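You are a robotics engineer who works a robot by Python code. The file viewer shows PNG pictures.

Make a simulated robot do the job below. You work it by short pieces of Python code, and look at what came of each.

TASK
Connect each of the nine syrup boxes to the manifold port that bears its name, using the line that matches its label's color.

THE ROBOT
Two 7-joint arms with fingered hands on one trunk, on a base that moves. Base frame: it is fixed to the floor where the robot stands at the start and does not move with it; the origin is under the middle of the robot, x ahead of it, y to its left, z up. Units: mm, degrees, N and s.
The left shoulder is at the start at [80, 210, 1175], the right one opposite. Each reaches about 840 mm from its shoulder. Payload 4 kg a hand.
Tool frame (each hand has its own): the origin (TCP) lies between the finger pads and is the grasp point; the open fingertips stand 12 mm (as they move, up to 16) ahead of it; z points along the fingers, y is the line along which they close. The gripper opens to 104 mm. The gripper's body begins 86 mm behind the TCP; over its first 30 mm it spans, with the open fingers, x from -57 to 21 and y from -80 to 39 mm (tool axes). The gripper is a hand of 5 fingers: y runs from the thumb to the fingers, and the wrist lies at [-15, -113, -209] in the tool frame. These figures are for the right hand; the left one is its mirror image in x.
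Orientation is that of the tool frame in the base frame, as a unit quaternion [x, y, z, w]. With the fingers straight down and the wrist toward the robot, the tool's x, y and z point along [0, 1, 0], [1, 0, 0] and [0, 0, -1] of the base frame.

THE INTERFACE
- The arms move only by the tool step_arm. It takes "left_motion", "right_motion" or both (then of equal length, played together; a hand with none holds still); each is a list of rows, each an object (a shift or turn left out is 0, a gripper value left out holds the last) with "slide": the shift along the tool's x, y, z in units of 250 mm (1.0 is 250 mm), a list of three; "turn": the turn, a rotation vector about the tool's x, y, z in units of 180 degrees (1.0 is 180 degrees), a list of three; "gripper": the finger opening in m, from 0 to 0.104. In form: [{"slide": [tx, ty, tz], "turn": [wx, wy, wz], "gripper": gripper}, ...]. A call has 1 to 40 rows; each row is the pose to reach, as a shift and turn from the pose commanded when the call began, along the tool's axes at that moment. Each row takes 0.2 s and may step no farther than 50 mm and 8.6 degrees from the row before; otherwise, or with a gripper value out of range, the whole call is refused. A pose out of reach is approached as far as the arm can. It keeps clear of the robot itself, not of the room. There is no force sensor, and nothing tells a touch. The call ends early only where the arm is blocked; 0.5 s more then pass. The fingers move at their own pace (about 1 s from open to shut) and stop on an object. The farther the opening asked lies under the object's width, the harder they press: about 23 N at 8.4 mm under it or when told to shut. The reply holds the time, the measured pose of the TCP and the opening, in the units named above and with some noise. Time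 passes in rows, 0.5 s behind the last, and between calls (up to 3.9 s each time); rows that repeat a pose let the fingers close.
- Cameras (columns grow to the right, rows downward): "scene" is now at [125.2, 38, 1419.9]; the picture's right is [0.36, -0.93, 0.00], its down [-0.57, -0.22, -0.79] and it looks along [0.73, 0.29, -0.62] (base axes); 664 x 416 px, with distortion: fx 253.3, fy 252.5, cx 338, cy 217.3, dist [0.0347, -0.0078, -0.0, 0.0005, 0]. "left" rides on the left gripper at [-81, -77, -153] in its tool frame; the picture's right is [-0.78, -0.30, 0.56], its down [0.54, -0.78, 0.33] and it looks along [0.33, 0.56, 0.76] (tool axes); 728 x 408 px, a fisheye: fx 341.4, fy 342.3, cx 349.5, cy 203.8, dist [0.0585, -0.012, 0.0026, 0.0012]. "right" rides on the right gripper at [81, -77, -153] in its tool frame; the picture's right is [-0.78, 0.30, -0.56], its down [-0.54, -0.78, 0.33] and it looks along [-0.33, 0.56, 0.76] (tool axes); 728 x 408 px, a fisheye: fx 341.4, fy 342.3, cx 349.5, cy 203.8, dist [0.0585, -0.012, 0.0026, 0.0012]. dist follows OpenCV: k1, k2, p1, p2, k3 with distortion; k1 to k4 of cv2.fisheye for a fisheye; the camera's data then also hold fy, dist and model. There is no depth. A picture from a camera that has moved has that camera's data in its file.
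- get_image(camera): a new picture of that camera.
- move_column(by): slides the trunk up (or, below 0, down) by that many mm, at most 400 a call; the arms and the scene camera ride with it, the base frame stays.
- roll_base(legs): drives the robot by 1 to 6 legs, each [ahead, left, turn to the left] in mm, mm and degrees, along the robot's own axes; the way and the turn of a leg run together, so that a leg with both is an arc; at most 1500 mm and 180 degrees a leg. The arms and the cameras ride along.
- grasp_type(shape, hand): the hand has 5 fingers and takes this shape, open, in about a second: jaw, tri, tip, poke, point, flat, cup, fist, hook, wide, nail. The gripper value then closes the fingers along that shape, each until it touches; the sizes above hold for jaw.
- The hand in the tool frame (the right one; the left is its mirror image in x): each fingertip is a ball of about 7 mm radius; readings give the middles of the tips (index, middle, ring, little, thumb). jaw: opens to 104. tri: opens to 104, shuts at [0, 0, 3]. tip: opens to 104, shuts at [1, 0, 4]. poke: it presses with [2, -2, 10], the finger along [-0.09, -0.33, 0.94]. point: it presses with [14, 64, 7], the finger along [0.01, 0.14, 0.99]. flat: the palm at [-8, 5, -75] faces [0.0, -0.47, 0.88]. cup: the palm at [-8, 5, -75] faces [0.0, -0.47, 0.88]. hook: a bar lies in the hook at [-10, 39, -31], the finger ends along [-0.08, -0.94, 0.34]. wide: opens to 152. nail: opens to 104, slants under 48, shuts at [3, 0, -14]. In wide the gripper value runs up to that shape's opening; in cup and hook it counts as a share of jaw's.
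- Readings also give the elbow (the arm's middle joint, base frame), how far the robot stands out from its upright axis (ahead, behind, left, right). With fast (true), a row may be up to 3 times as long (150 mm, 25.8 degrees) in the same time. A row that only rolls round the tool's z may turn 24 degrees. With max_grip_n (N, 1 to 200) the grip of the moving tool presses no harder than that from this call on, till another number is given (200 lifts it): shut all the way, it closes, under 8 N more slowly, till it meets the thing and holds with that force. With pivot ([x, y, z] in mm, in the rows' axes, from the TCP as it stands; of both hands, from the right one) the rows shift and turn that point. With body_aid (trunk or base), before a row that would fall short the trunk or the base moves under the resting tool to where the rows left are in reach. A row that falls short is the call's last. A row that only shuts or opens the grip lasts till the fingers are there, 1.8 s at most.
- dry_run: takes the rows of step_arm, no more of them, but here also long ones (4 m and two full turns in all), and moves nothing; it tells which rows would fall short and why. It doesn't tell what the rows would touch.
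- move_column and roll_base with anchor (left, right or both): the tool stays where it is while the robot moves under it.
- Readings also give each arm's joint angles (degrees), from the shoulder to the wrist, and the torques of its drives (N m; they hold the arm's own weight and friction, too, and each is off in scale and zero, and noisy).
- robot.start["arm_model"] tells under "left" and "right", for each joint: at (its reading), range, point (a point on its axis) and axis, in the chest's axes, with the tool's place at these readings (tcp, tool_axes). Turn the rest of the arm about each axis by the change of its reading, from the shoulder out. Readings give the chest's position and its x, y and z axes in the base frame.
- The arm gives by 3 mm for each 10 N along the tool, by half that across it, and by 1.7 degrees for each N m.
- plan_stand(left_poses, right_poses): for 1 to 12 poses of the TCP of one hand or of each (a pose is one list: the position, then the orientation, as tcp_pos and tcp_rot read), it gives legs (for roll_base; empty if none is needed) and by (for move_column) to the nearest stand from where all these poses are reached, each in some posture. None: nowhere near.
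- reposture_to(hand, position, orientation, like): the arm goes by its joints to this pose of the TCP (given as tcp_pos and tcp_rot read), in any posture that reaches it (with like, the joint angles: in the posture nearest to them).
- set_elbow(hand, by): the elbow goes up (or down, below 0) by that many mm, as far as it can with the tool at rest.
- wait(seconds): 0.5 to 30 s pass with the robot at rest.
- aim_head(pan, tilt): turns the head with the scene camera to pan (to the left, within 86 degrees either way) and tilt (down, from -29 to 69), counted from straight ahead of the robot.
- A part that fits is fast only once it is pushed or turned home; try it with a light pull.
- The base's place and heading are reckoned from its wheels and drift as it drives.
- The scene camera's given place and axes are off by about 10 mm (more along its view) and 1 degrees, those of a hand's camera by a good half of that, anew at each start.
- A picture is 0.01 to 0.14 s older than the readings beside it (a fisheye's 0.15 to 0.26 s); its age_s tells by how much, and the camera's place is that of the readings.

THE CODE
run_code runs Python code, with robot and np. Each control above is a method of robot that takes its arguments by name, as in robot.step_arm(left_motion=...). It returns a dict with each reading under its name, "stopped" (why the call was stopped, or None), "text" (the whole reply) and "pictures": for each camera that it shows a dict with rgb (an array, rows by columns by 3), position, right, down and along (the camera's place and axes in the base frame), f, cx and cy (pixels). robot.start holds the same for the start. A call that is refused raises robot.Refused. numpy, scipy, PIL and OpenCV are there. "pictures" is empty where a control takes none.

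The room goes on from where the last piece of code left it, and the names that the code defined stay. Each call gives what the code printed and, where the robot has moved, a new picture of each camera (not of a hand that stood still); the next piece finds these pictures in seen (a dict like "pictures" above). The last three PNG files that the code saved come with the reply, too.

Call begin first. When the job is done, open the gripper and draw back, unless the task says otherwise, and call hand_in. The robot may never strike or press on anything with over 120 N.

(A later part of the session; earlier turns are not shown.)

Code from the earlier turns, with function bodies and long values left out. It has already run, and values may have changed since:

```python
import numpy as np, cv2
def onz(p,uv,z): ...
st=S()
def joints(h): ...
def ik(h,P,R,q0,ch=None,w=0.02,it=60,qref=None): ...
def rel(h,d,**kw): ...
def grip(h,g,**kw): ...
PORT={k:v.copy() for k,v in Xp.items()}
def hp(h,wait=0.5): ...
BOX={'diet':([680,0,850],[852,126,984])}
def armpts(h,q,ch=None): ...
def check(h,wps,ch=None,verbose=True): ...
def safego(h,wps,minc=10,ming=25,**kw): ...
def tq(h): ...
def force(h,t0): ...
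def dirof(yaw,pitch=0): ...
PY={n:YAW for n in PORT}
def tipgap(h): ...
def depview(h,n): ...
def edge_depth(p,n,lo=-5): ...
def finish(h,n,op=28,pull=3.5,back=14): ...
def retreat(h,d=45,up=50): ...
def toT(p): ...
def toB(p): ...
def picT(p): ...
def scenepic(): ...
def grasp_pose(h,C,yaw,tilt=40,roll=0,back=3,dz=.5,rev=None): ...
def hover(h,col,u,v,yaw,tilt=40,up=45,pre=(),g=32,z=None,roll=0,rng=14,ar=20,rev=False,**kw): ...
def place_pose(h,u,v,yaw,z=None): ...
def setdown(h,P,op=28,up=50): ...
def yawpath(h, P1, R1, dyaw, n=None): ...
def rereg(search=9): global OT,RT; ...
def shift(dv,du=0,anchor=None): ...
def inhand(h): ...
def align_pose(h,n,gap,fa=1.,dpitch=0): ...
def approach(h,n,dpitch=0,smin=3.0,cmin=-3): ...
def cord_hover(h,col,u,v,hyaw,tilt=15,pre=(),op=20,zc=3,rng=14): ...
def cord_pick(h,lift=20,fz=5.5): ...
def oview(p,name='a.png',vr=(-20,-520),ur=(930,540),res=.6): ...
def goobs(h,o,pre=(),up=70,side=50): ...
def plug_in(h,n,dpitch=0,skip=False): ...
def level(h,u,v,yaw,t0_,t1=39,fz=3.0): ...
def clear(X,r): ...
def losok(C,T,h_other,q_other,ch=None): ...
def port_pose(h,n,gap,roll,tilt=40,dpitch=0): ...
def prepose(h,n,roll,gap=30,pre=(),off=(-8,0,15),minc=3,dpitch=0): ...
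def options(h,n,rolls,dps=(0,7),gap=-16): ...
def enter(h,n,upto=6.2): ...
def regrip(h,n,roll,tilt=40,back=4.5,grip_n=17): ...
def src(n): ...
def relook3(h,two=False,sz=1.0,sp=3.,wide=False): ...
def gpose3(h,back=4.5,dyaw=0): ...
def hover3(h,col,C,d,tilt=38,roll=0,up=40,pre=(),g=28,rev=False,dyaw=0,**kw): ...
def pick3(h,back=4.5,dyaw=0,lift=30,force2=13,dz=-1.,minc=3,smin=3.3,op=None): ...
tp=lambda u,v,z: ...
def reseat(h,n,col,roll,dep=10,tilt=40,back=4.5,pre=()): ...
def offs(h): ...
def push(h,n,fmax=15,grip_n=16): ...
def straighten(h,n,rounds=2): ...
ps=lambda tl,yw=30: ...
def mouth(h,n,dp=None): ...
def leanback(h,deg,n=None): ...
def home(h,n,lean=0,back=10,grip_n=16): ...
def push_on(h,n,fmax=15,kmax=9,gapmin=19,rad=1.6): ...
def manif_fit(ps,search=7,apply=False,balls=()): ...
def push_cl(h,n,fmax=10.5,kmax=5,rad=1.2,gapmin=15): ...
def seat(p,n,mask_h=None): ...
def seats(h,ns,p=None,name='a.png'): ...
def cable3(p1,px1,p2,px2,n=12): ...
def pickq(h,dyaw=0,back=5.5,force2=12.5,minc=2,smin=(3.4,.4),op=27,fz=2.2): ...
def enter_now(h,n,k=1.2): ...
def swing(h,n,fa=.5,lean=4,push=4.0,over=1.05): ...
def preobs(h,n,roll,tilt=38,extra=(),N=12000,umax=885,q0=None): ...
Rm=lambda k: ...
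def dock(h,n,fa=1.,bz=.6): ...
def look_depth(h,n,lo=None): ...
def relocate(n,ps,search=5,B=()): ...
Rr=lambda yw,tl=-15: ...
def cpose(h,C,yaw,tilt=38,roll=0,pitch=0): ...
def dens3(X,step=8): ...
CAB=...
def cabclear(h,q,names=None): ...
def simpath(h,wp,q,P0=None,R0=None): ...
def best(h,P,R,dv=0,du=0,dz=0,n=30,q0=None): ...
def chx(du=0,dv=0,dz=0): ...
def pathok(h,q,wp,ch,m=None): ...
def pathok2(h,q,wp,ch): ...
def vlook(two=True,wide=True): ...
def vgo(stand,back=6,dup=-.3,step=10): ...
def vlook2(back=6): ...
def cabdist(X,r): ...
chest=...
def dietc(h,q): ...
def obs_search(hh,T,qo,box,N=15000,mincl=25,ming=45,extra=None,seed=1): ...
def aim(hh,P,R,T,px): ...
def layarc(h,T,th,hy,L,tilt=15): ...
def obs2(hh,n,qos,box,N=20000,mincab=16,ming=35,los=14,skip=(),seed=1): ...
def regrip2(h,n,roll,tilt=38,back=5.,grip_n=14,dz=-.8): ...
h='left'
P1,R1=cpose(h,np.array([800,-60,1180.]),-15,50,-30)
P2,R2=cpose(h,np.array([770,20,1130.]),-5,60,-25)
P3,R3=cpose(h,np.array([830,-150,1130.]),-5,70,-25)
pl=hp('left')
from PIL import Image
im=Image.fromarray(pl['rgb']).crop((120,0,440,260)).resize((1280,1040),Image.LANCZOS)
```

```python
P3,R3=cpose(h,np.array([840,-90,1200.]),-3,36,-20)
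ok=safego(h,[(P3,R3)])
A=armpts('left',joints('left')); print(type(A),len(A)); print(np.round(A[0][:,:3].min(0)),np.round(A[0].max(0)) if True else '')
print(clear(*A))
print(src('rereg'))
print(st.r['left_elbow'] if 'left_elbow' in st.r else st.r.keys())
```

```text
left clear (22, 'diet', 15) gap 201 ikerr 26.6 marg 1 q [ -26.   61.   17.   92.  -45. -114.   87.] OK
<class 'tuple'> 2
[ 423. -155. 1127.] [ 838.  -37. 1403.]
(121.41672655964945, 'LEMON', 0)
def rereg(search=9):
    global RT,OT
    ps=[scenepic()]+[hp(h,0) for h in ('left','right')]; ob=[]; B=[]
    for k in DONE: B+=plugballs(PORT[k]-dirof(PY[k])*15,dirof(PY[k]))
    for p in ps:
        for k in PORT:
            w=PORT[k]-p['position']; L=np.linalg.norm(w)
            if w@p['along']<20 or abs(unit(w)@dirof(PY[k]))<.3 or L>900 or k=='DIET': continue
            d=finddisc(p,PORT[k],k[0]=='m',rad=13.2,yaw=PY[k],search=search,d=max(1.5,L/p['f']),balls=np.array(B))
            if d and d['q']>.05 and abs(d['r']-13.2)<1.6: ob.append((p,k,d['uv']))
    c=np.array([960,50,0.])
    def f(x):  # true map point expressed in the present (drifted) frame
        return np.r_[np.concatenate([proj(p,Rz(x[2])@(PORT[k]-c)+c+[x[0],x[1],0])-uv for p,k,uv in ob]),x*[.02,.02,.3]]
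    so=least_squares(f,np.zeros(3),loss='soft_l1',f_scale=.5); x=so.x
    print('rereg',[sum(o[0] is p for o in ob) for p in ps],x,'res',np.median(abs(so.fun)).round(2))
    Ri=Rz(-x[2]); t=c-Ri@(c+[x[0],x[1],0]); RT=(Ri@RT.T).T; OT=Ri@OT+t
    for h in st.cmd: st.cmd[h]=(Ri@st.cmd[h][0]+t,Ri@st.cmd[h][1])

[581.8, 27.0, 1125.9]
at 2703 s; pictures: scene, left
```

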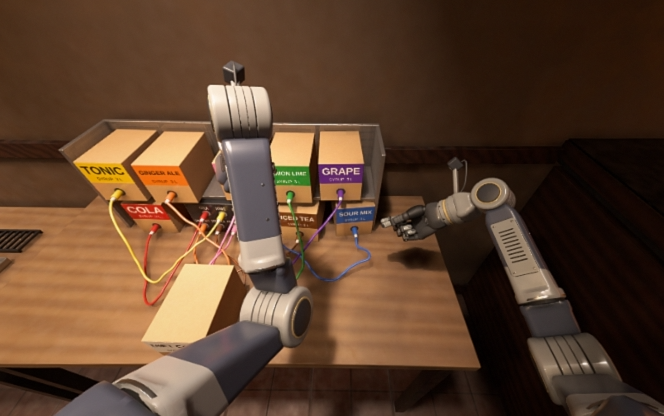

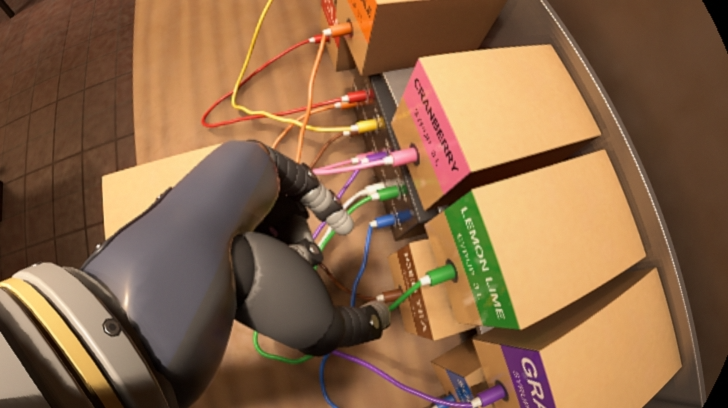

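```python
print(joints('left').round(), chest()[0])
shift(0,du=-173)
shift(115)
print(st.cmd['left'][0],st.cmd['right'][0])
```

```text
[ -25.   60.   16.   93.  -44. -115.   87.] [ 253.74 -248.53 1293.1 ]
rereg [0, 12, 5] [-4.    7.34  0.02] res 0.18
chest [  82.17 -250.7  1293.8 ]
rereg [1, 12, 9] [-0.07  1.17  0.19] res 0.18
chest [  83.71 -133.19 1294.  ]
[ 668.45   25.96 1200.8 ] [ 647.22 -263.39 1061.  ]
at 2714 s; pictures: scene, right, left
```

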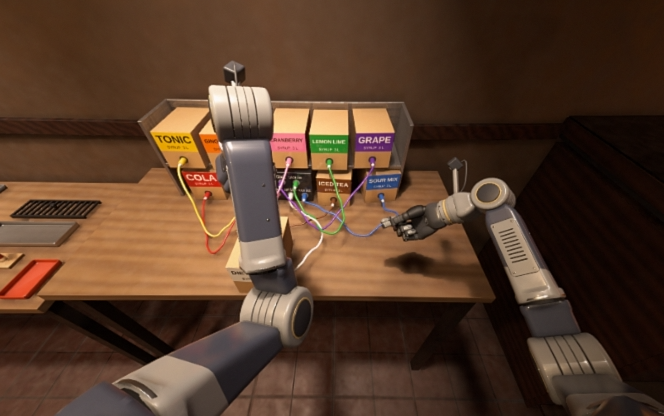

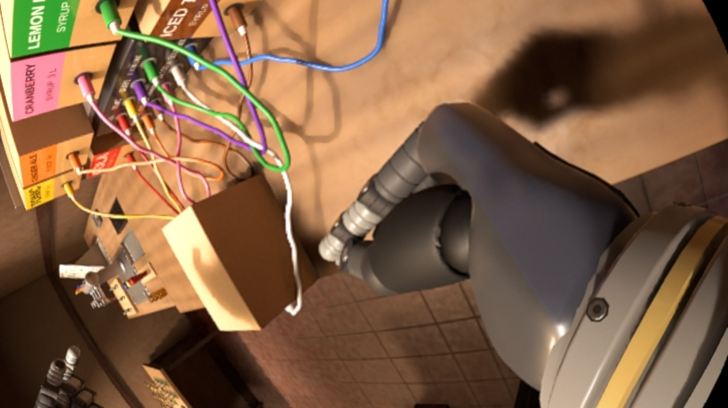

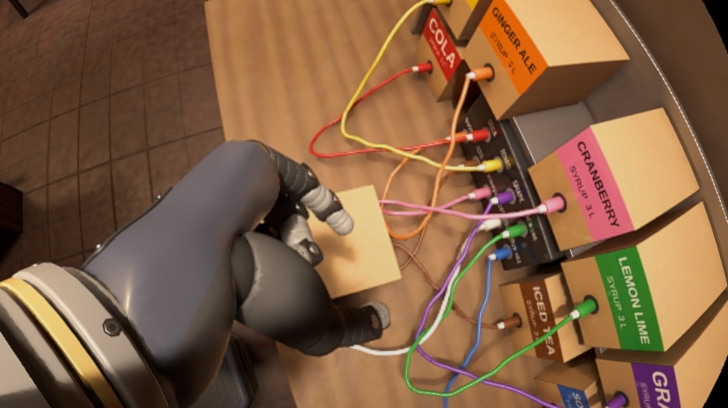

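```python
print(src('armpts')); print(src('balls_of')); print(src('bodyclear')); print(src('clear'))
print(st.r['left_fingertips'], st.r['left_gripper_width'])
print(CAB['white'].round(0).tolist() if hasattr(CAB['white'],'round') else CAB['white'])
for roll in (0,-10,-25):
    P,R=cpose('left',np.array([560,78,940.]),-5,30,roll); print(roll,P,R.round(2).tolist())
```

```text
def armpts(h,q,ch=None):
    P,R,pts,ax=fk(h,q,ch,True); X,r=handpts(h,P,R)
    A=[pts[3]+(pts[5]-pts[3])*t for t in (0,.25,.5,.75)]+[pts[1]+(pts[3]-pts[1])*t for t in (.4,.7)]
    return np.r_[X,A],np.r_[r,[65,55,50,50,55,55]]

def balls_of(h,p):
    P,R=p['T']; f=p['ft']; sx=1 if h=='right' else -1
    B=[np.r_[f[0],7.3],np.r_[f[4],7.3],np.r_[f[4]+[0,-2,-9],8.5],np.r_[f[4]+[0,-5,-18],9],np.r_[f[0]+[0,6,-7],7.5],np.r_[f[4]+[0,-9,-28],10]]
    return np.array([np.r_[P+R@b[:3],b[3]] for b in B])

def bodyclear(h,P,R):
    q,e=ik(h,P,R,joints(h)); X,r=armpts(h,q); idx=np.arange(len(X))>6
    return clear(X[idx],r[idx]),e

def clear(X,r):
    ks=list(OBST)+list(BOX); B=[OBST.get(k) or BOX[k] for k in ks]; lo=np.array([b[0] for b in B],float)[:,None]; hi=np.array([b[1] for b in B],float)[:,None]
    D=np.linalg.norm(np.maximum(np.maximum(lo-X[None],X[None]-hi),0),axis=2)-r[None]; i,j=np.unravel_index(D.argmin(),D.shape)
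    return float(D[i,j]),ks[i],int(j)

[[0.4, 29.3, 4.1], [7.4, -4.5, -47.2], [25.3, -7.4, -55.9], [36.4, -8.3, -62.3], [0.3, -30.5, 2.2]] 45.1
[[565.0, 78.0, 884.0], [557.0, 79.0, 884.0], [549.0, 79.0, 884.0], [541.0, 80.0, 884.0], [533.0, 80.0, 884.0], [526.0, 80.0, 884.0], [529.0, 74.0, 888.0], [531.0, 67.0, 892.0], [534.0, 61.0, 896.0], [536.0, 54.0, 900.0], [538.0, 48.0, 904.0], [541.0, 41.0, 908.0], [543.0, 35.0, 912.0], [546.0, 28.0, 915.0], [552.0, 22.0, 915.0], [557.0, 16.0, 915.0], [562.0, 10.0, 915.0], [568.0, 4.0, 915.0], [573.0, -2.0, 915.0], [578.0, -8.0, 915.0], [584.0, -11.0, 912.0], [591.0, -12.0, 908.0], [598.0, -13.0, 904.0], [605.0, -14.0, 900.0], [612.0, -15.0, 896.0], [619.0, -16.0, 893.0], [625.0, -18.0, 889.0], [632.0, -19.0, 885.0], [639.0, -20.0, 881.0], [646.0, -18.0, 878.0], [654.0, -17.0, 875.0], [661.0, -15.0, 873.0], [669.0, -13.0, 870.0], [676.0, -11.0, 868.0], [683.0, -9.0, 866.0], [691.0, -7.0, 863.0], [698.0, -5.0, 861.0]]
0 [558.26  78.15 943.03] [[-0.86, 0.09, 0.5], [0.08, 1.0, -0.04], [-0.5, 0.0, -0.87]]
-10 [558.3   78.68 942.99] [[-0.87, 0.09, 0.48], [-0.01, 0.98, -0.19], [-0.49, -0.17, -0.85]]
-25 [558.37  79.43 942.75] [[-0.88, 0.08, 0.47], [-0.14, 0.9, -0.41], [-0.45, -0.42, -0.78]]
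at 2714 s; pictures: none, as the robot has not moved
```

```python
h='left'; a=dirof(-5.); Fc=np.array([568.3,77.7,945.])
def pushpose(d,tilt,roll,yaw=-5.,z=945.,c=Fc):
    a=dirof(yaw); _,R=cpose(h,c,yaw,tilt,roll)
    tipm=np.array([0.35,0,3.2])
    Pm=np.array([c[0],c[1],z])-a*(7+d)
    return Pm-R@tipm,R
for tilt,roll in [(36,-25),(45,-20),(50,-25),(45,-10)]:
    Pa,Ra=pushpose(30,tilt,roll); 
    print(tilt,roll); check(h,[(Pa+[30,0,170],Ra),(Pa+[0,0,90],Ra),(Pa,Ra)])
    sv=BOX.pop('diet'); check(h,[(Pa+[30,0,170],Ra),(Pa+[0,0,90],Ra),(Pa,Ra),(Pa+a*120,Ra)]); BOX['diet']=sv
```

```text
36 -25
left clear (21, 'diet', 0) gap 262 ikerr 0.3 marg 1 q [-52.  -5.  48. 118. -13. -86. 108.] OK
left clear (72, 'table', 0) gap 262 ikerr 0.3 marg 1 q [-41.  26.  50.  94. -28. -78.  91.] OK
45 -20
left clear (20, 'diet', 0) gap 268 ikerr 0.3 marg 1 q [-37. -12.  24. 119. -24. -76. 123.] OK
left clear (71, 'table', 5) gap 253 ikerr 0.3 marg 1 q [-32.  14.  30.  96. -29. -72. 110.] OK
50 -25
left clear (21, 'diet', 0) gap 270 ikerr 0.2 marg 1 q [-38. -16.  25. 119. -21. -71. 130.] OK
left clear (66, 'table', 5) gap 266 ikerr 0.2 marg 1 q [-34.  12.  32.  98. -25. -67. 114.] OK
45 -10
left clear (20, 'diet', 0) gap 270 ikerr 0.0 marg 1 q [-34. -11.  14. 116. -38. -78. 125.] OK
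left clear (74, 'table', 5) gap 228 ikerr 0.0 marg 1 q [-29.  13.  20.  94. -39. -72. 114.] OK
at 2717 s; pictures: scene
```

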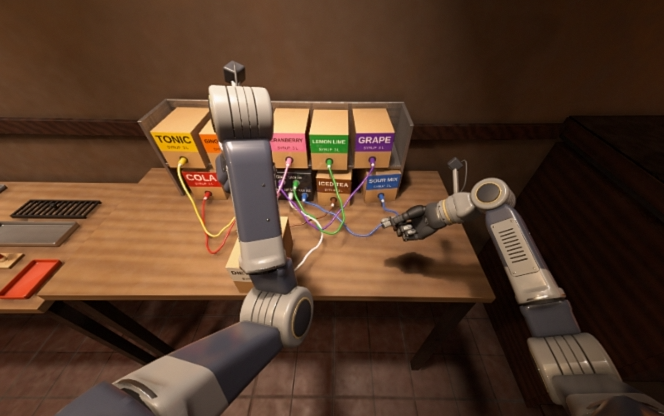

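```python
Pa,Ra=pushpose(30,45,-15)
grip(h,60)
t0=tq(h)
ok=safego(h,[(Pa+[30,0,170],Ra),(Pa+[0,0,90],Ra),(Pa,Ra)],step=25)
print(st.r['left_fingertips'], st.r['left_gripper_width'], chest()[0])
P,R=st.cmd[h]; print([ (P+R@np.array(f)).round(1) for f in st.r['left_fingertips']])
pr=hp('right')
```

```text
left clear (20, 'diet', 0) gap 269 ikerr 0.3 marg 1 q [-35. -11.  19. 118. -31. -77. 124.] OK
[[0.0, 36.6, 3.7], [7.4, -4.5, -47.2], [25.3, -7.4, -55.9], [36.4, -8.3, -62.3], [-0.1, -37.6, 2.8]] 57.9 [  82.7  -132.12 1292.  ]
[array([535.1, 116.1, 935.4]), array([491.3,  88. , 975.8]), array([472.2,  85.2, 970.2]), array([459.7,  84.6, 967.3]), array([528.3,  44.9, 955.3])]
at 2726 s; pictures: scene, left
```

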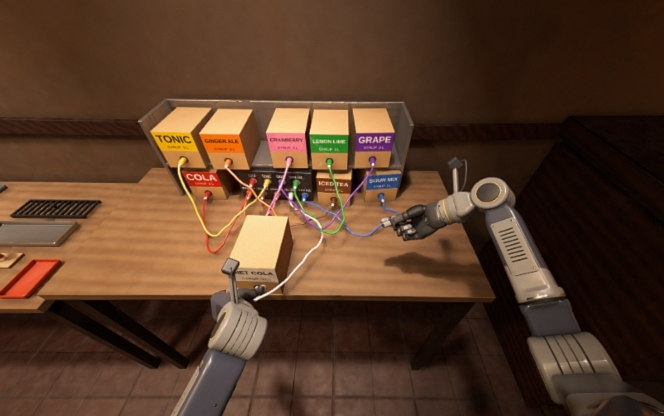

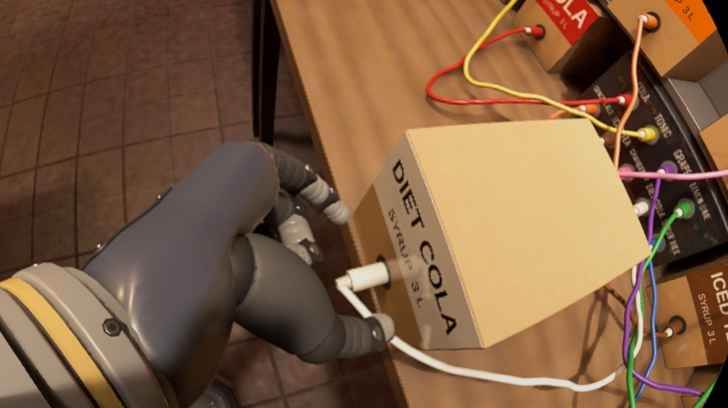

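```python
pl=hp('left')
cs=np.array([onz(pl,np.array(uv,float),983.5) for uv in [(407,130),(587,118),(651,252),(484,347)]]); print(cs.round(1), cs.mean(0))
t0=tq(h); ims=[pr['rgb']]
for k in range(7):
    rel(h,a*(12 if k<2 else 6),step=6); F=force(h,t0); print(k,F.round(1),st.cmd[h][0].round(1),np.array(st.r['left_fingertips'])[[0,4]].tolist())
    if np.linalg.norm(F)>25: break
pr=hp('right'); ims.append(pr['rgb'])
Image.fromarray(np.vstack(ims)).save('a.png')
```

```text
[[577.3 138.7 983.5]
 [760.8 126.4 983.5]
 [753.3   2.6 983.5]
 [567.8  15.6 983.5]] [664.78  70.82 983.5 ]
0 [ 1.   0.1 -0.4] [541.4  80.7 947.4] [[0.0, 36.6, 3.7], [-0.1, -37.6, 2.8]]
1 [-0.7 -0.8  0.9] [553.4  79.7 947.4] [[0.0, 36.6, 3.7], [-0.1, -37.6, 2.8]]
2 [ 1.9 -0.6  1.4] [559.4  79.1 947.4] [[0.0, 36.6, 3.7], [-0.1, -37.6, 2.8]]
3 [12.2 -2.  -2.5] [565.4  78.6 947.4] [[1.8, 36.5, 4.1], [2.1, -37.6, 2.7]]
4 [14.5 -2.  -0.6] [571.3  78.1 947.4] [[1.3, 37.2, 3.5], [2.1, -37.6, 2.7]]
5 [12.7 -3.3  0. ] [577.3  77.6 947.4] [[1.2, 35.5, 4.2], [3.7, -34.9, 2.2]]
6 [15.6 -3.4 -1.2] [583.3  77.  947.4] [[2.1, 35.9, 2.9], [5.3, -35.8, 2.8]]
at 2736 s; pictures: scene, left, a.png
```

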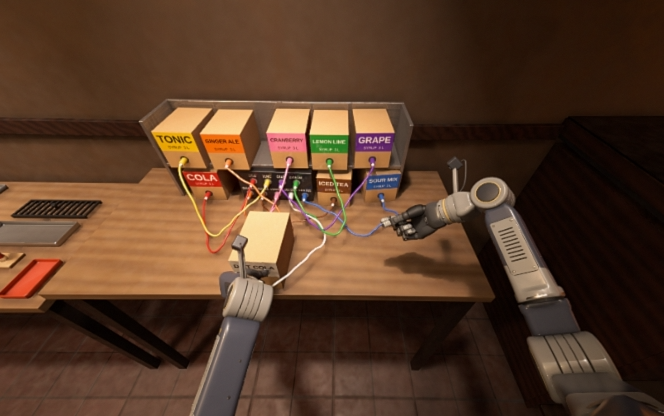

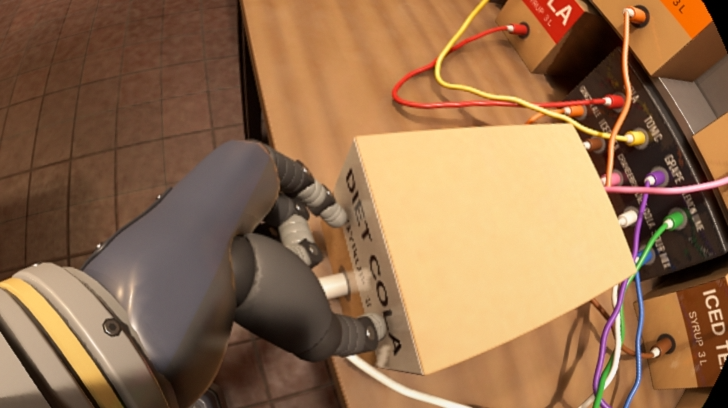

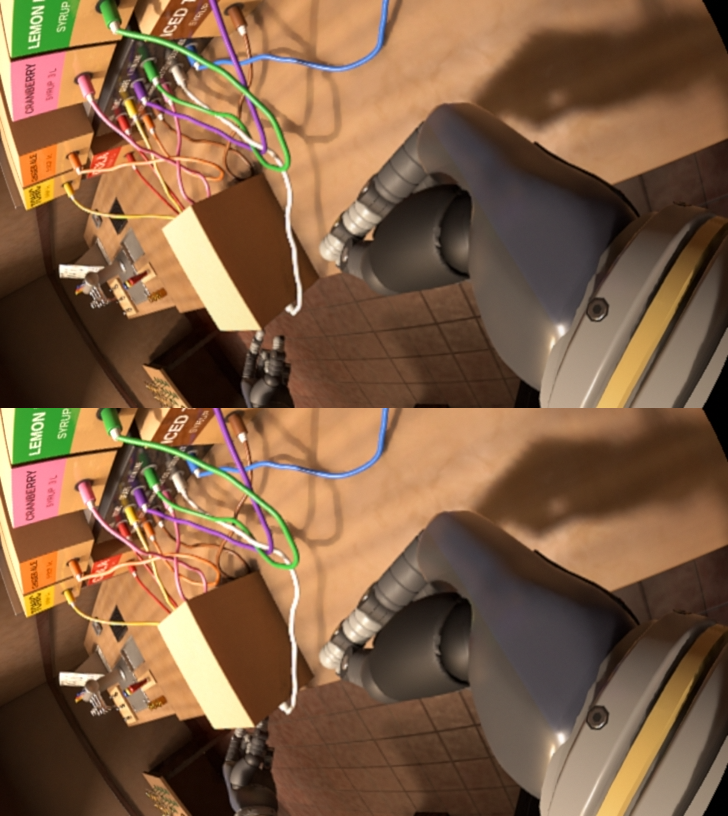

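```python
for k in range(4):
    rel(h,a*9,step=4.5); F=force(h,t0); print(k,F.round(1),st.cmd[h][0].round(1),np.array(st.r['left_fingertips'])[[0,4]].tolist())
    if np.linalg.norm(F)>24: break
pl=hp('left'); pr=hp('right',0)
Image.fromarray(pr['rgb']).crop((20,0,380,340)).resize((1080,1020),Image.LANCZOS).save('a.png')
```

```text
0 [14.9 -3.6  0.8] [592.3  76.3 947.4] [[2.6, 35.8, 3.3], [5.3, -35.8, 2.8]]
1 [15.1 -2.5  0.8] [601.2  75.5 947.4] [[2.6, 35.8, 3.3], [4.6, -36.6, 3.4]]
2 [17.1 -3.5  0.8] [610.2  74.7 947.4] [[2.6, 35.8, 3.3], [4.6, -36.6, 3.4]]
3 [15.6 -3.6  1.4] [619.1  73.9 947.4] [[2.6, 35.8, 3.3], [5.7, -36.6, 2.7]]
at 2743 s; pictures: scene, left, a.png
```

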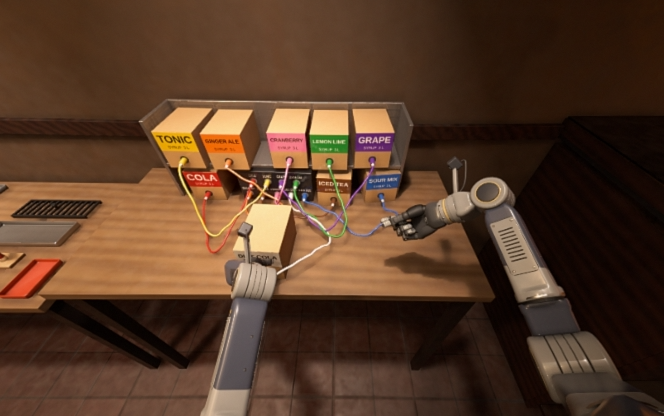

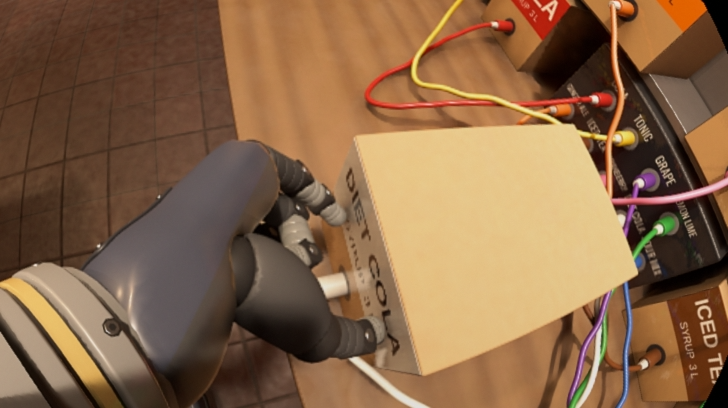

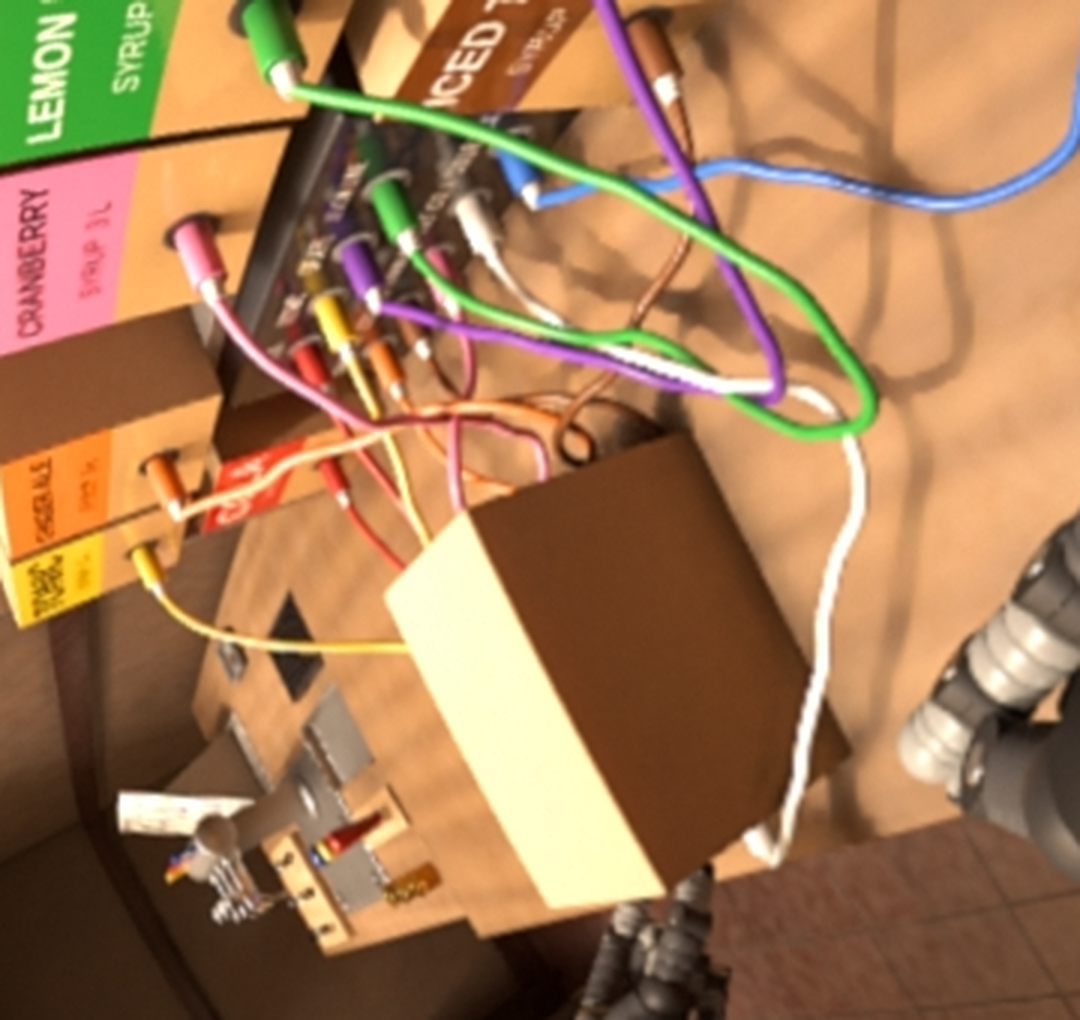

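```python
for k in range(5):
    rel(h,a*7,step=3.5); F=force(h,t0); print(k,F.round(1),st.cmd[h][0].round(1),np.array(st.r['left_fingertips'])[[0,4]].tolist())
    if np.linalg.norm(F)>21: break
pl=hp('left'); pr=hp('right',0)
Image.fromarray(pr['rgb']).crop((20,0,380,340)).resize((1080,1020),Image.LANCZOS).save('a.png')
```

```text
!! deviation left 8.2 0.7 at [618.95  77.34 947.4 ]

0 [14.9 -4.7  1.7] [626.1  73.3 947.4] [[2.1, 37.5, 3.7], [5.7, -36.6, 2.7]]
!! deviation left 8.1 0.7 at [625.2  74.6 947.5]

1 [15.1 -5.1  2.3] [633.1  72.7 947.4] [[2.8, 37.4, 2.6], [5.7, -36.6, 2.7]]
2 [15.1 -4.6  2.8] [640.1  72.1 947.4] [[1.7, 38.2, 2.7], [5.7, -36.6, 2.7]]
!! deviation left 8.6 0.6 at [639.15  74.97 947.7 ]

3 [15.6 -4.4  2.8] [647.   71.5 947.4] [[1.7, 38.2, 2.7], [5.7, -36.6, 2.7]]
!! deviation left 8.4 0.8 at [646.04  73.5  947.  ]

4 [16.8 -5.1  2.3] [654.   70.9 947.4] [[2.1, 38.1, 2.6], [5.7, -36.6, 2.7]]
at 2751 s; pictures: scene, left, a.png
```

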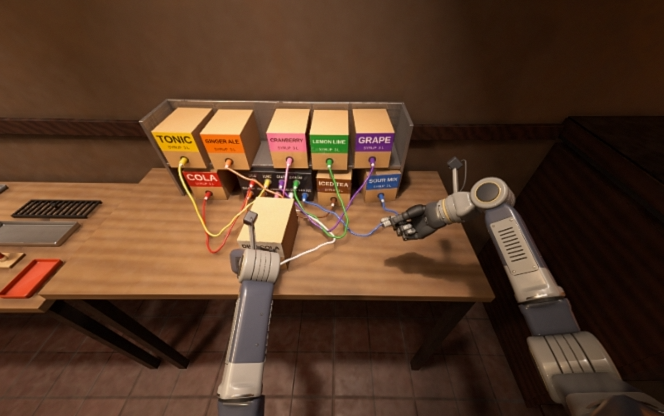

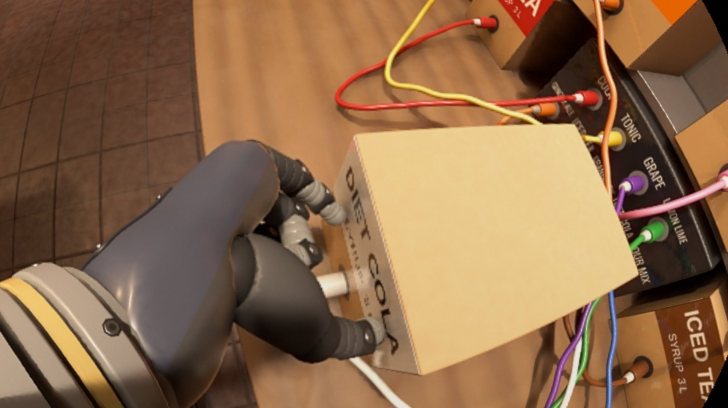

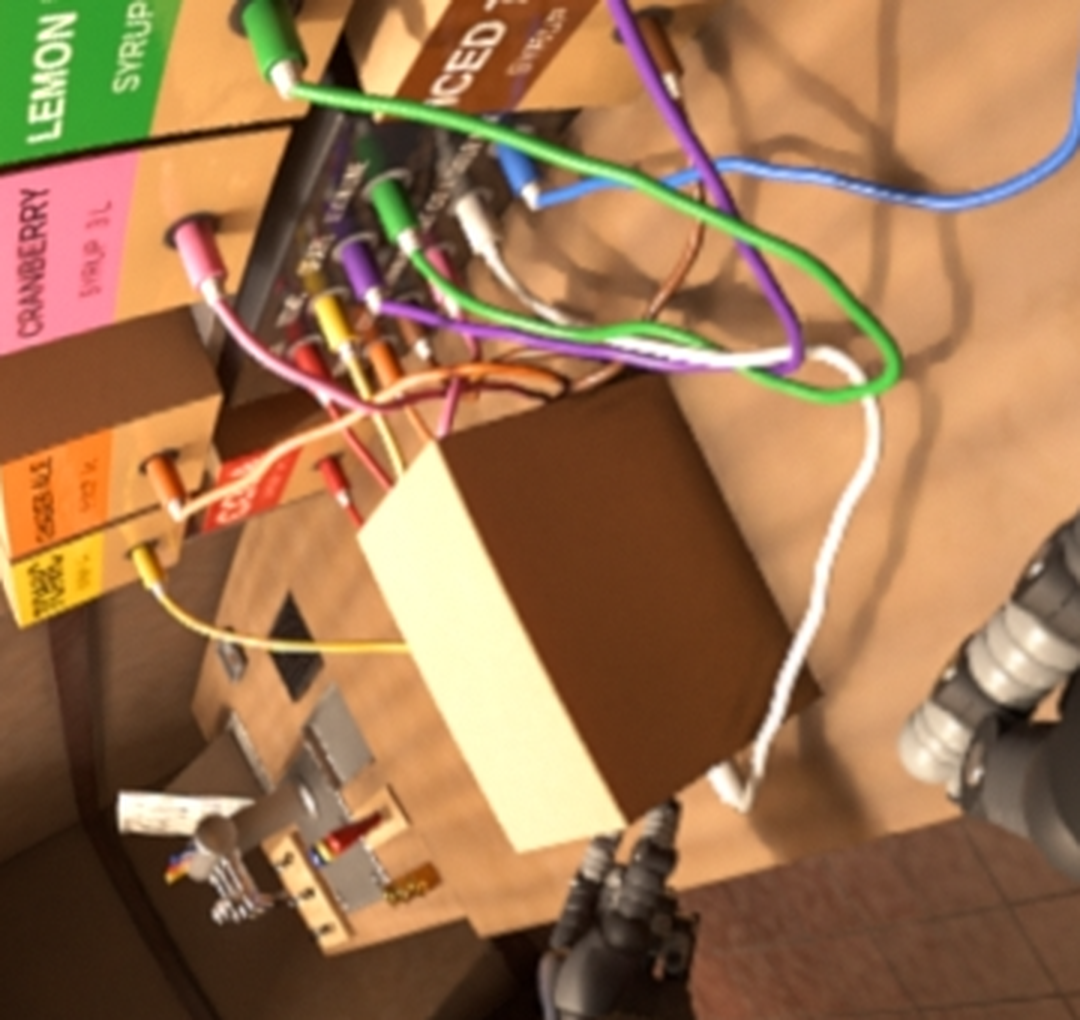

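```python
rel(h,-a*20,step=7); rel(h,-a*25+[0,0,15],step=12); print(force(h,t0))
pl=hp('left')
```

```text
[ 2.04 -1.84  1.61]
at 2756 s; pictures: scene, left
```

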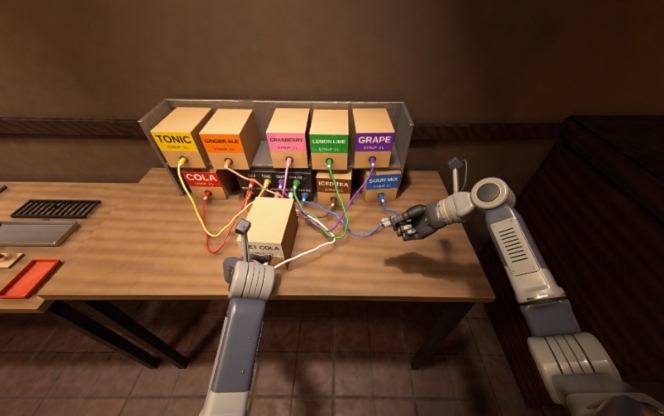

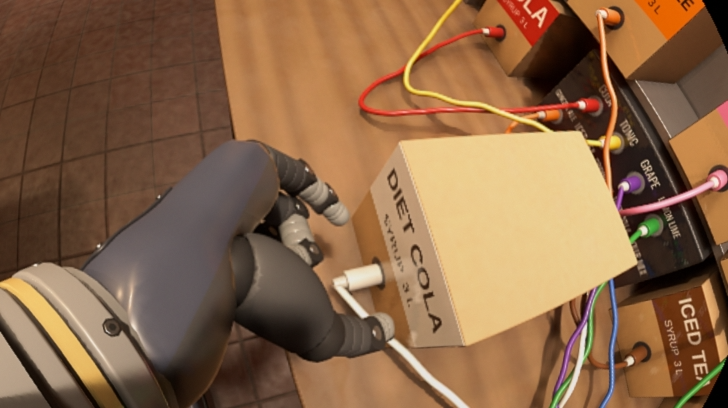

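```python
cs2=np.array([onz(pl,np.array(uv,float),983.5) for uv in [(400,141),(582,131),(638,263),(465,345)]]); print(cs2.round(1), cs2.mean(0), cs2.mean(0)-cs.mean(0))
ax=(cs2[1]+cs2[2]-cs2[0]-cs2[3]); print('yaw',np.degrees(np.arctan2(ax[1],ax[0])))
fr=(cs2[0]+cs2[3])/2; fr0=(cs[0]+cs[3])/2; print(fr,fr0)
PORT['DIET']=np.array([568.3,77.7,884])+(fr-fr0); PY['DIET']=float(np.degrees(np.arctan2(ax[1],ax[0]))); print(PORT['DIET'])
BOX['diet']=([cs2[:,0].min()-5,cs2[:,1].min()-2,850],[cs2[:,0].max()+2,cs2[:,1].max()+2,985])
seats('left',['DIET'],p=pl,name='b.png')
p0=robot.start['pictures']['scene']; Image.fromarray(p0['rgb']).resize((1328,832),Image.LANCZOS).save('a.png')
```

```text
[[658.1 133.1 983.5]
 [844.5 114.1 983.5]
 [829.7  -8.9 983.5]
 [645.5  10.7 983.5]] [744.42  62.24 983.5 ] [79.64 -8.58  0.  ]
yaw -5.947672608799771
[651.77  71.89 983.5 ] [572.52  77.16 983.5 ]
[647.54  72.43 884.  ]
DIET front (13.25, 36.7) rear (13.5, 3.7) True
at 2756 s; pictures: b.png, a.png
```

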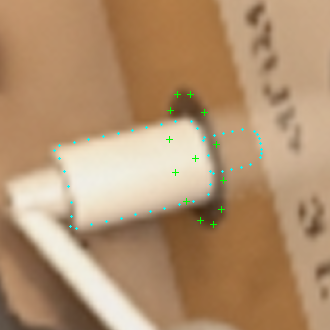

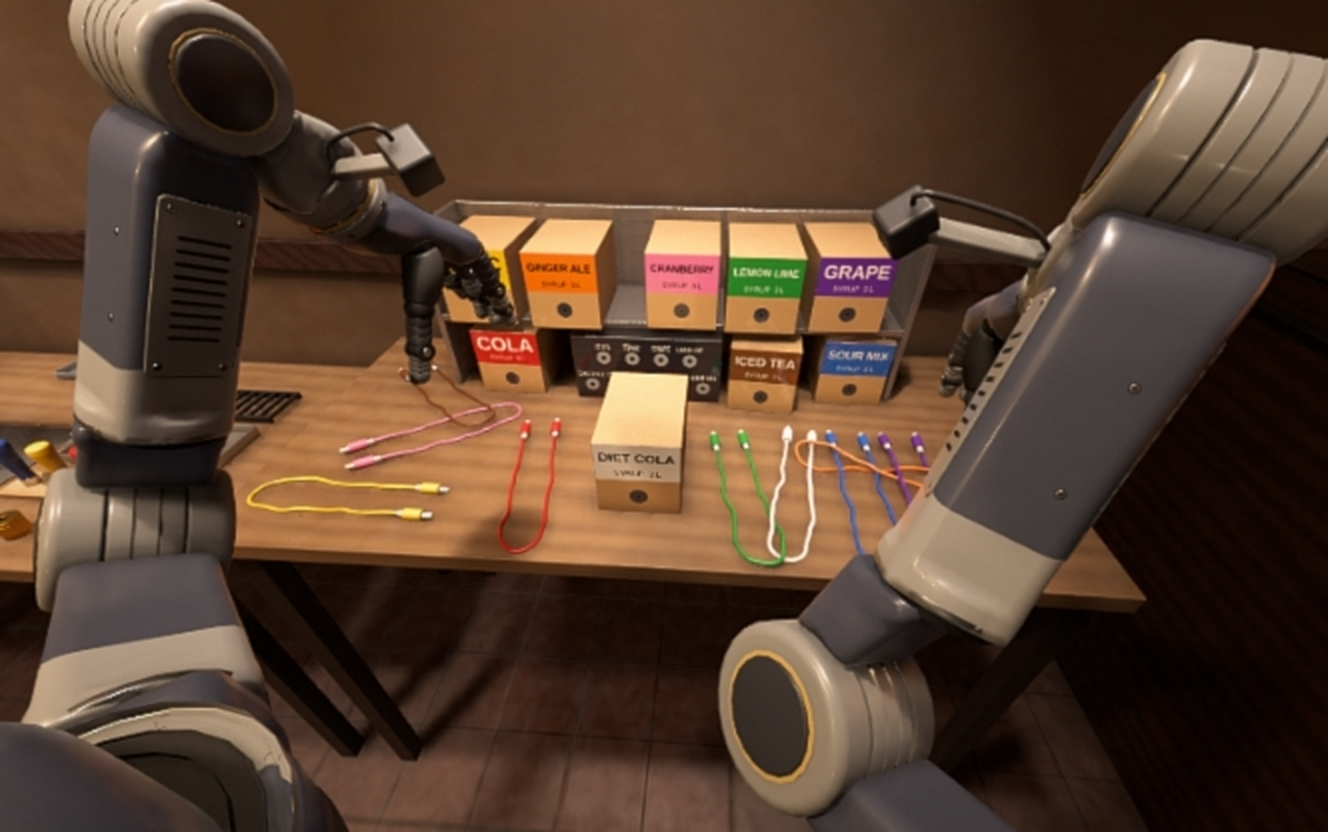

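```python
P,R=st.cmd['left']
P1,R1=cpose('left',np.array([700,30,1160.]),-5,55,-20)
P2,R2=cpose('left',np.array([815,-40,1105.]),-5,62,-25)
ok=safego('left',[(P+[-10,0,110],R),(P1,R1),(P2,R2)])
pl=hp('left')
print([k for k in PORT])
```

```text
left clear (20, 'diet', 0) gap 157 ikerr 0.0 marg 23 q [-35.  53.  31.  66. -52. -65. 126.] OK
['COLA', 'CRAN', 'GINGER', 'GRAPE', 'ICED', 'LEMON', 'SOUR', 'TONIC', 'mCOLA', 'mCRAN', 'mDIET', 'mGINGER', 'mGRAPE', 'mICED', 'mLEMON', 'mSOUR', 'mTONIC', 'DIET']
at 2762 s; pictures: scene, left
```

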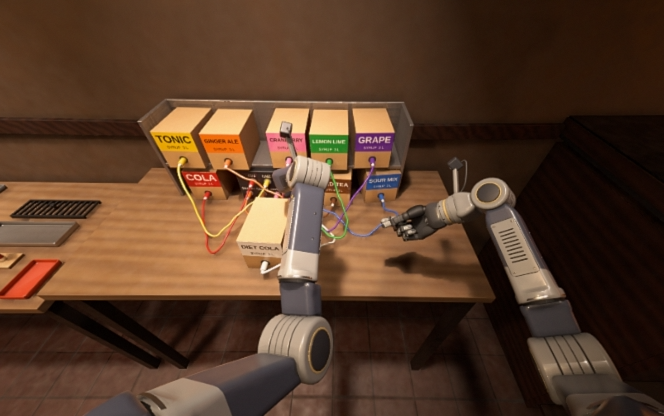

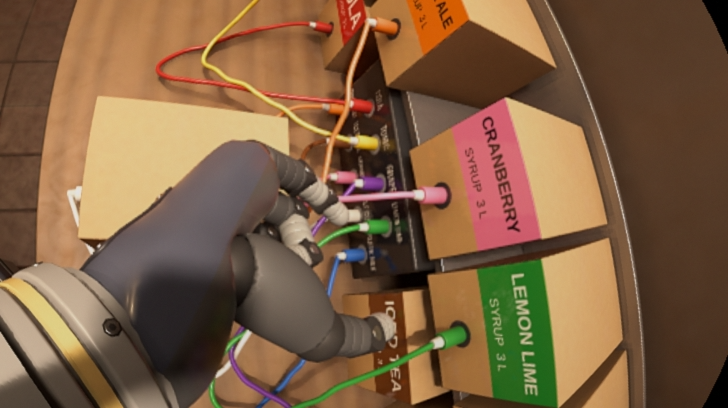

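```python
PV={'A':pl}
P2,R2=cpose('left',np.array([790,-90,1075.]),-5,62,-25)
q,e=ik('left',P2,R2,joints('left')); print(cabclear('left',q))
ok=safego('left',[(P2,R2)])
pl=hp('left'); PV['B']=pl
MAN=['mCOLA','mTONIC','mGRAPE','mLEMON','mGINGER','mICED','mCRAN','mDIET','mSOUR']
seats('left',MAN+['CRAN','LEMON','GINGER'],p=pl,name='a.png')
Image.fromarray(pl['rgb']).crop((200,0,520,300)).resize((1280,1200),Image.LANCZOS).save('b.png')
```

```text
(96.8, 'loop2', 0)
left clear (79, 'diet', 5) gap 104 ikerr 0.0 marg 37 q [-41.  50.  30.  66. -56. -66. 135.] OK
mCOLA front (12.25, 17.9) rear (10.0, 4.8) True
mTONIC front (13.0, 20.0) rear (9.75, 4.3) True
mGRAPE front (12.5, 11.9) rear (9.25, 4.0) True
mLEMON front (12.25, 17.4) rear (10.25, 4.7) True
mGINGER front (15.5, 22.4) rear (9.5, 4.2) False
mICED front (16.25, 11.3) rear (16.0, 4.4) False
mCRAN front (16.25, 3.4) rear (10.5, 3.7) False
mDIET front (13.25, 15.0) rear (14.0, 3.4) False
mSOUR front (12.5, 14.5) rear (11.0, 5.1) True
CRAN front (13.75, 21.6) rear (8.25, 4.1) True
LEMON front (14.0, 23.1) rear (10.0, 4.9) True
GINGER front (3.75, 5.6) rear (7.0, 3.4) False
at 2767 s; pictures: scene, left, a.png, b.png
```

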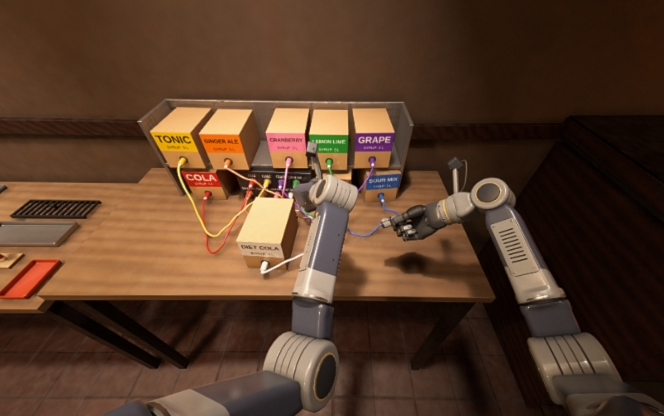

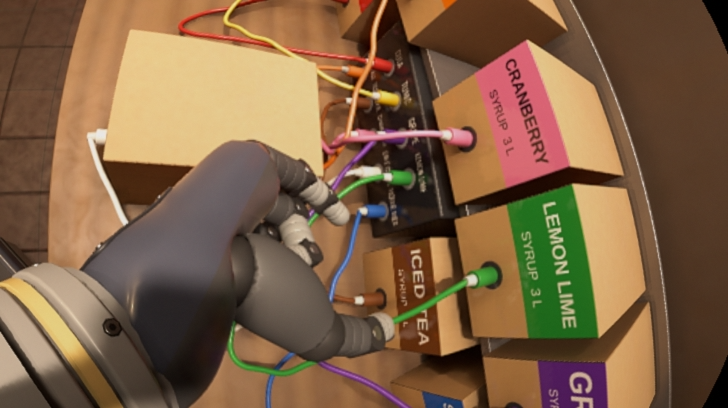

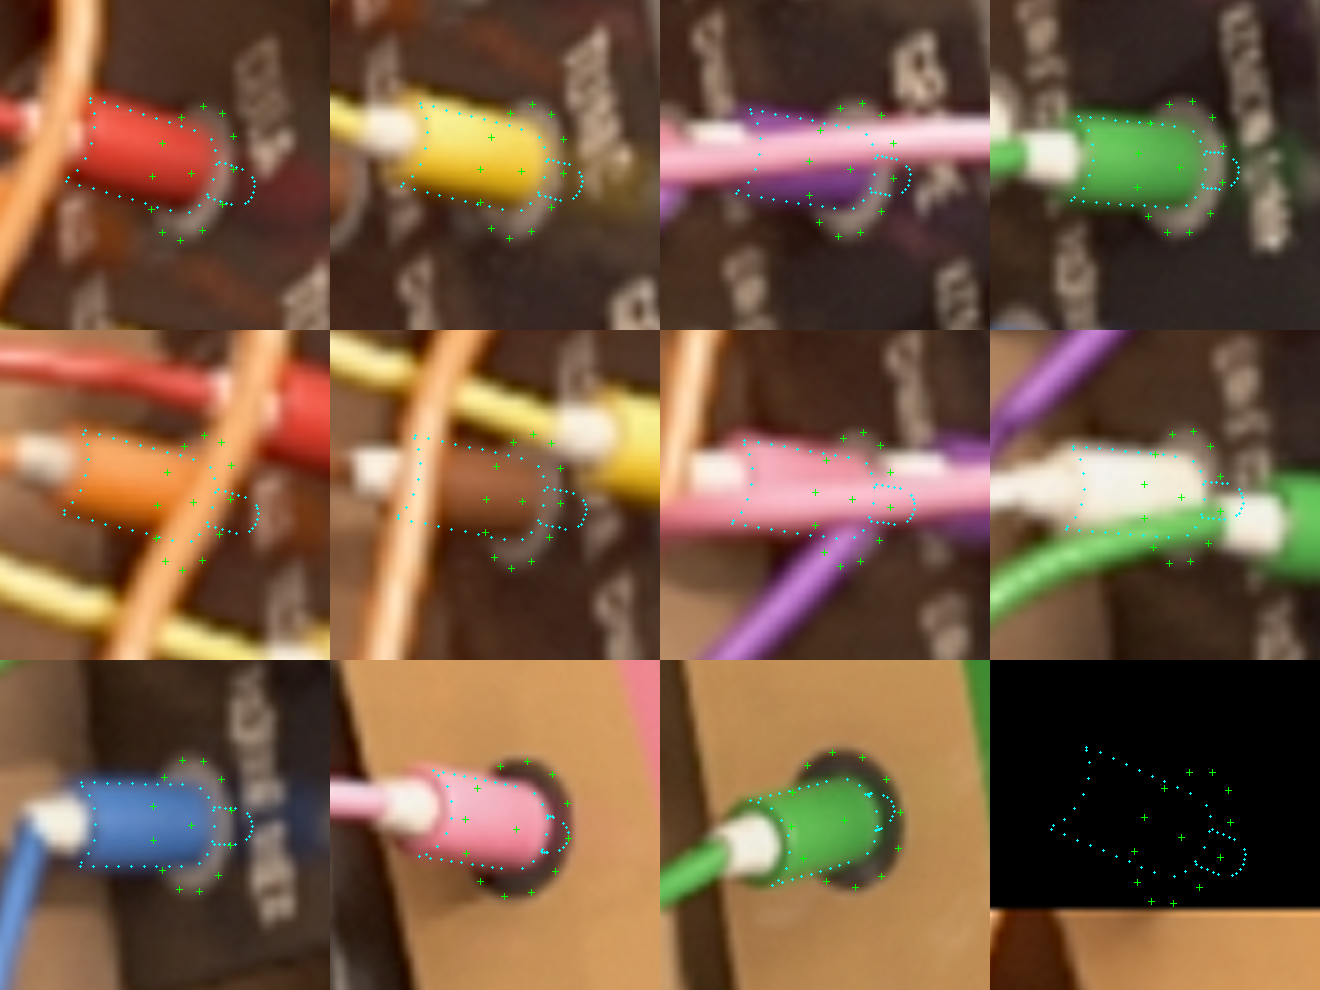

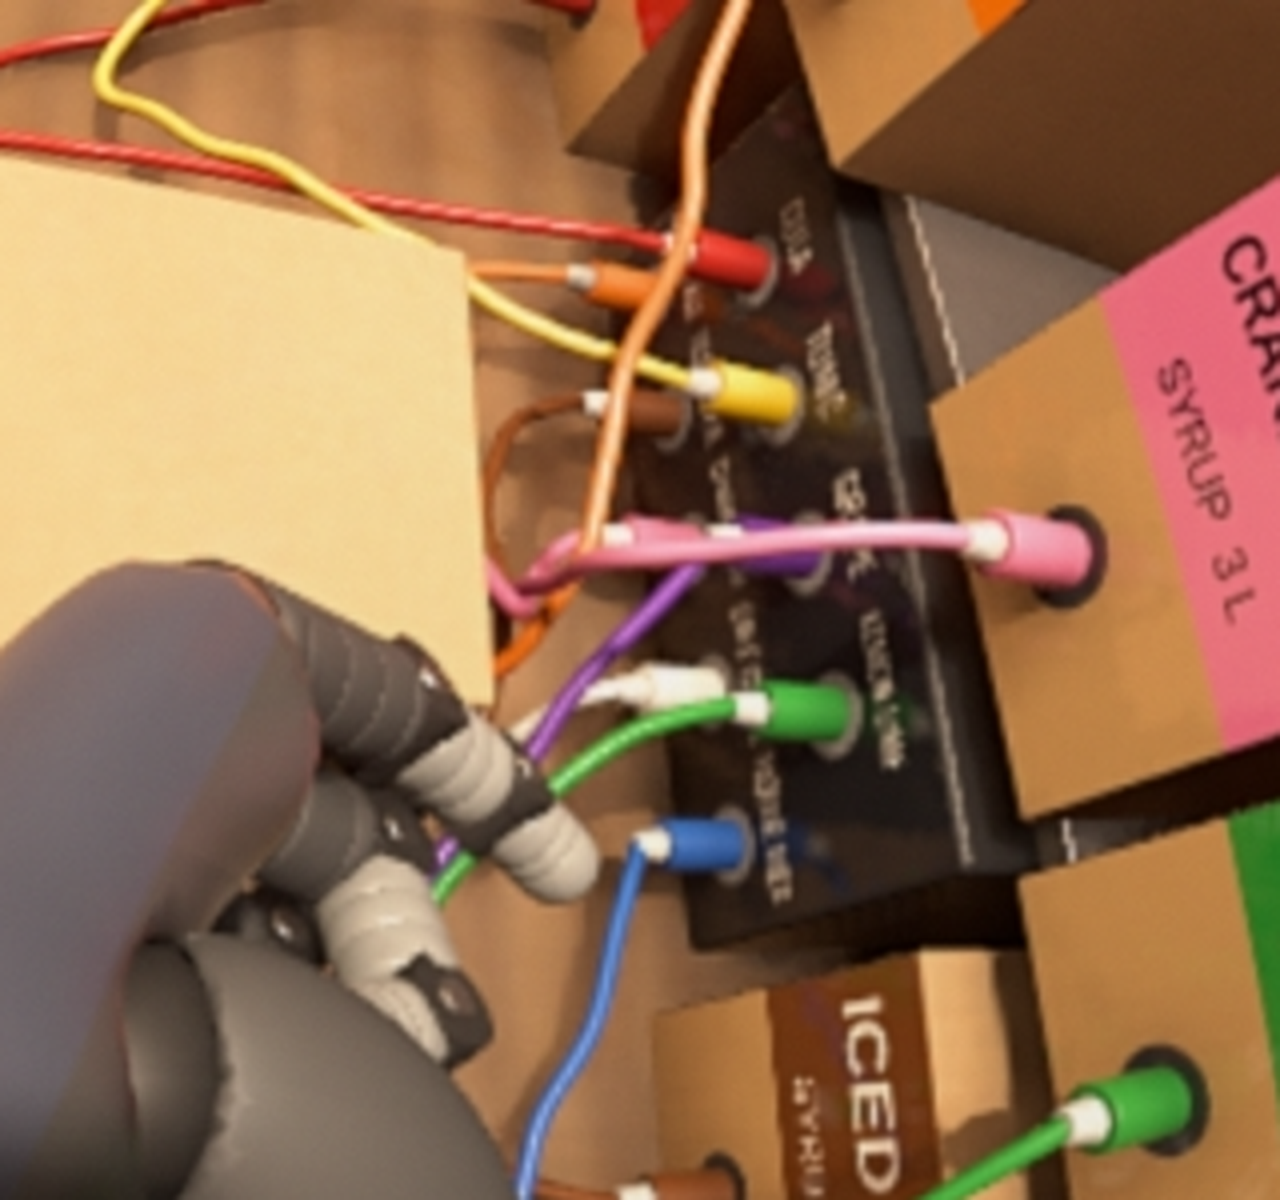

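```python
P2,R2=cpose('left',np.array([800,-128,1100.]),-5,62,-25)
q,e=ik('left',P2,R2,joints('left')); print(cabclear('left',q))
ok=safego('left',[(P2,R2)])
pl=hp('left'); PV['C']=pl
seats('left',['mGINGER','mICED','mCRAN','mDIET','mGRAPE','ICED','GRAPE','SOUR'],p=pl,name='a.png')
seats('left',['mGINGER','mICED','mCRAN','mDIET','mGRAPE','COLA','GINGER','CRAN'],p=PV['A'],name='b.png')
```

```text
(106.0, 'loop2', 0)
left clear (100, 'diet', 2) gap 90 ikerr 0.0 marg 33 q [-42.  56.  28.  58. -60. -68. 139.] OK
mGINGER front (11.25, 13.5) rear (9.5, 4.3) False
mICED front (15.75, 10.6) rear (10.5, 4.8) False
mCRAN front (9.5, 12.3) rear (11.25, 3.2) False
mDIET front (12.5, 19.5) rear (16.0, 3.7) False
mGRAPE front (12.5, 17.1) rear (12.0, 4.3) False
ICED front (12.75, 11.8) rear (11.0, 4.3) True
GRAPE front (13.0, 16.5) rear (10.25, 5.2) True
SOUR front (13.0, 16.0) rear (9.25, 4.3) True
mGINGER front (15.0, 22.4) rear (10.0, 4.6) False
mICED front (9.75, 9.0) rear (12.5, 4.0) False
mCRAN front (13.0, 8.9) rear (10.75, 4.0) False
mDIET front (12.5, 18.5) rear (16.0, 0.0) False
mGRAPE front (12.5, 17.8) rear (11.25, 5.1) False
COLA front (11.75, 9.7) rear (11.75, 4.9) True
GINGER front (13.0, 24.6) rear (12.25, 4.2) True
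CRAN front (13.25, 21.6) rear (8.75, 4.2) True
at 2771 s; pictures: scene, left, a.png, b.png
```

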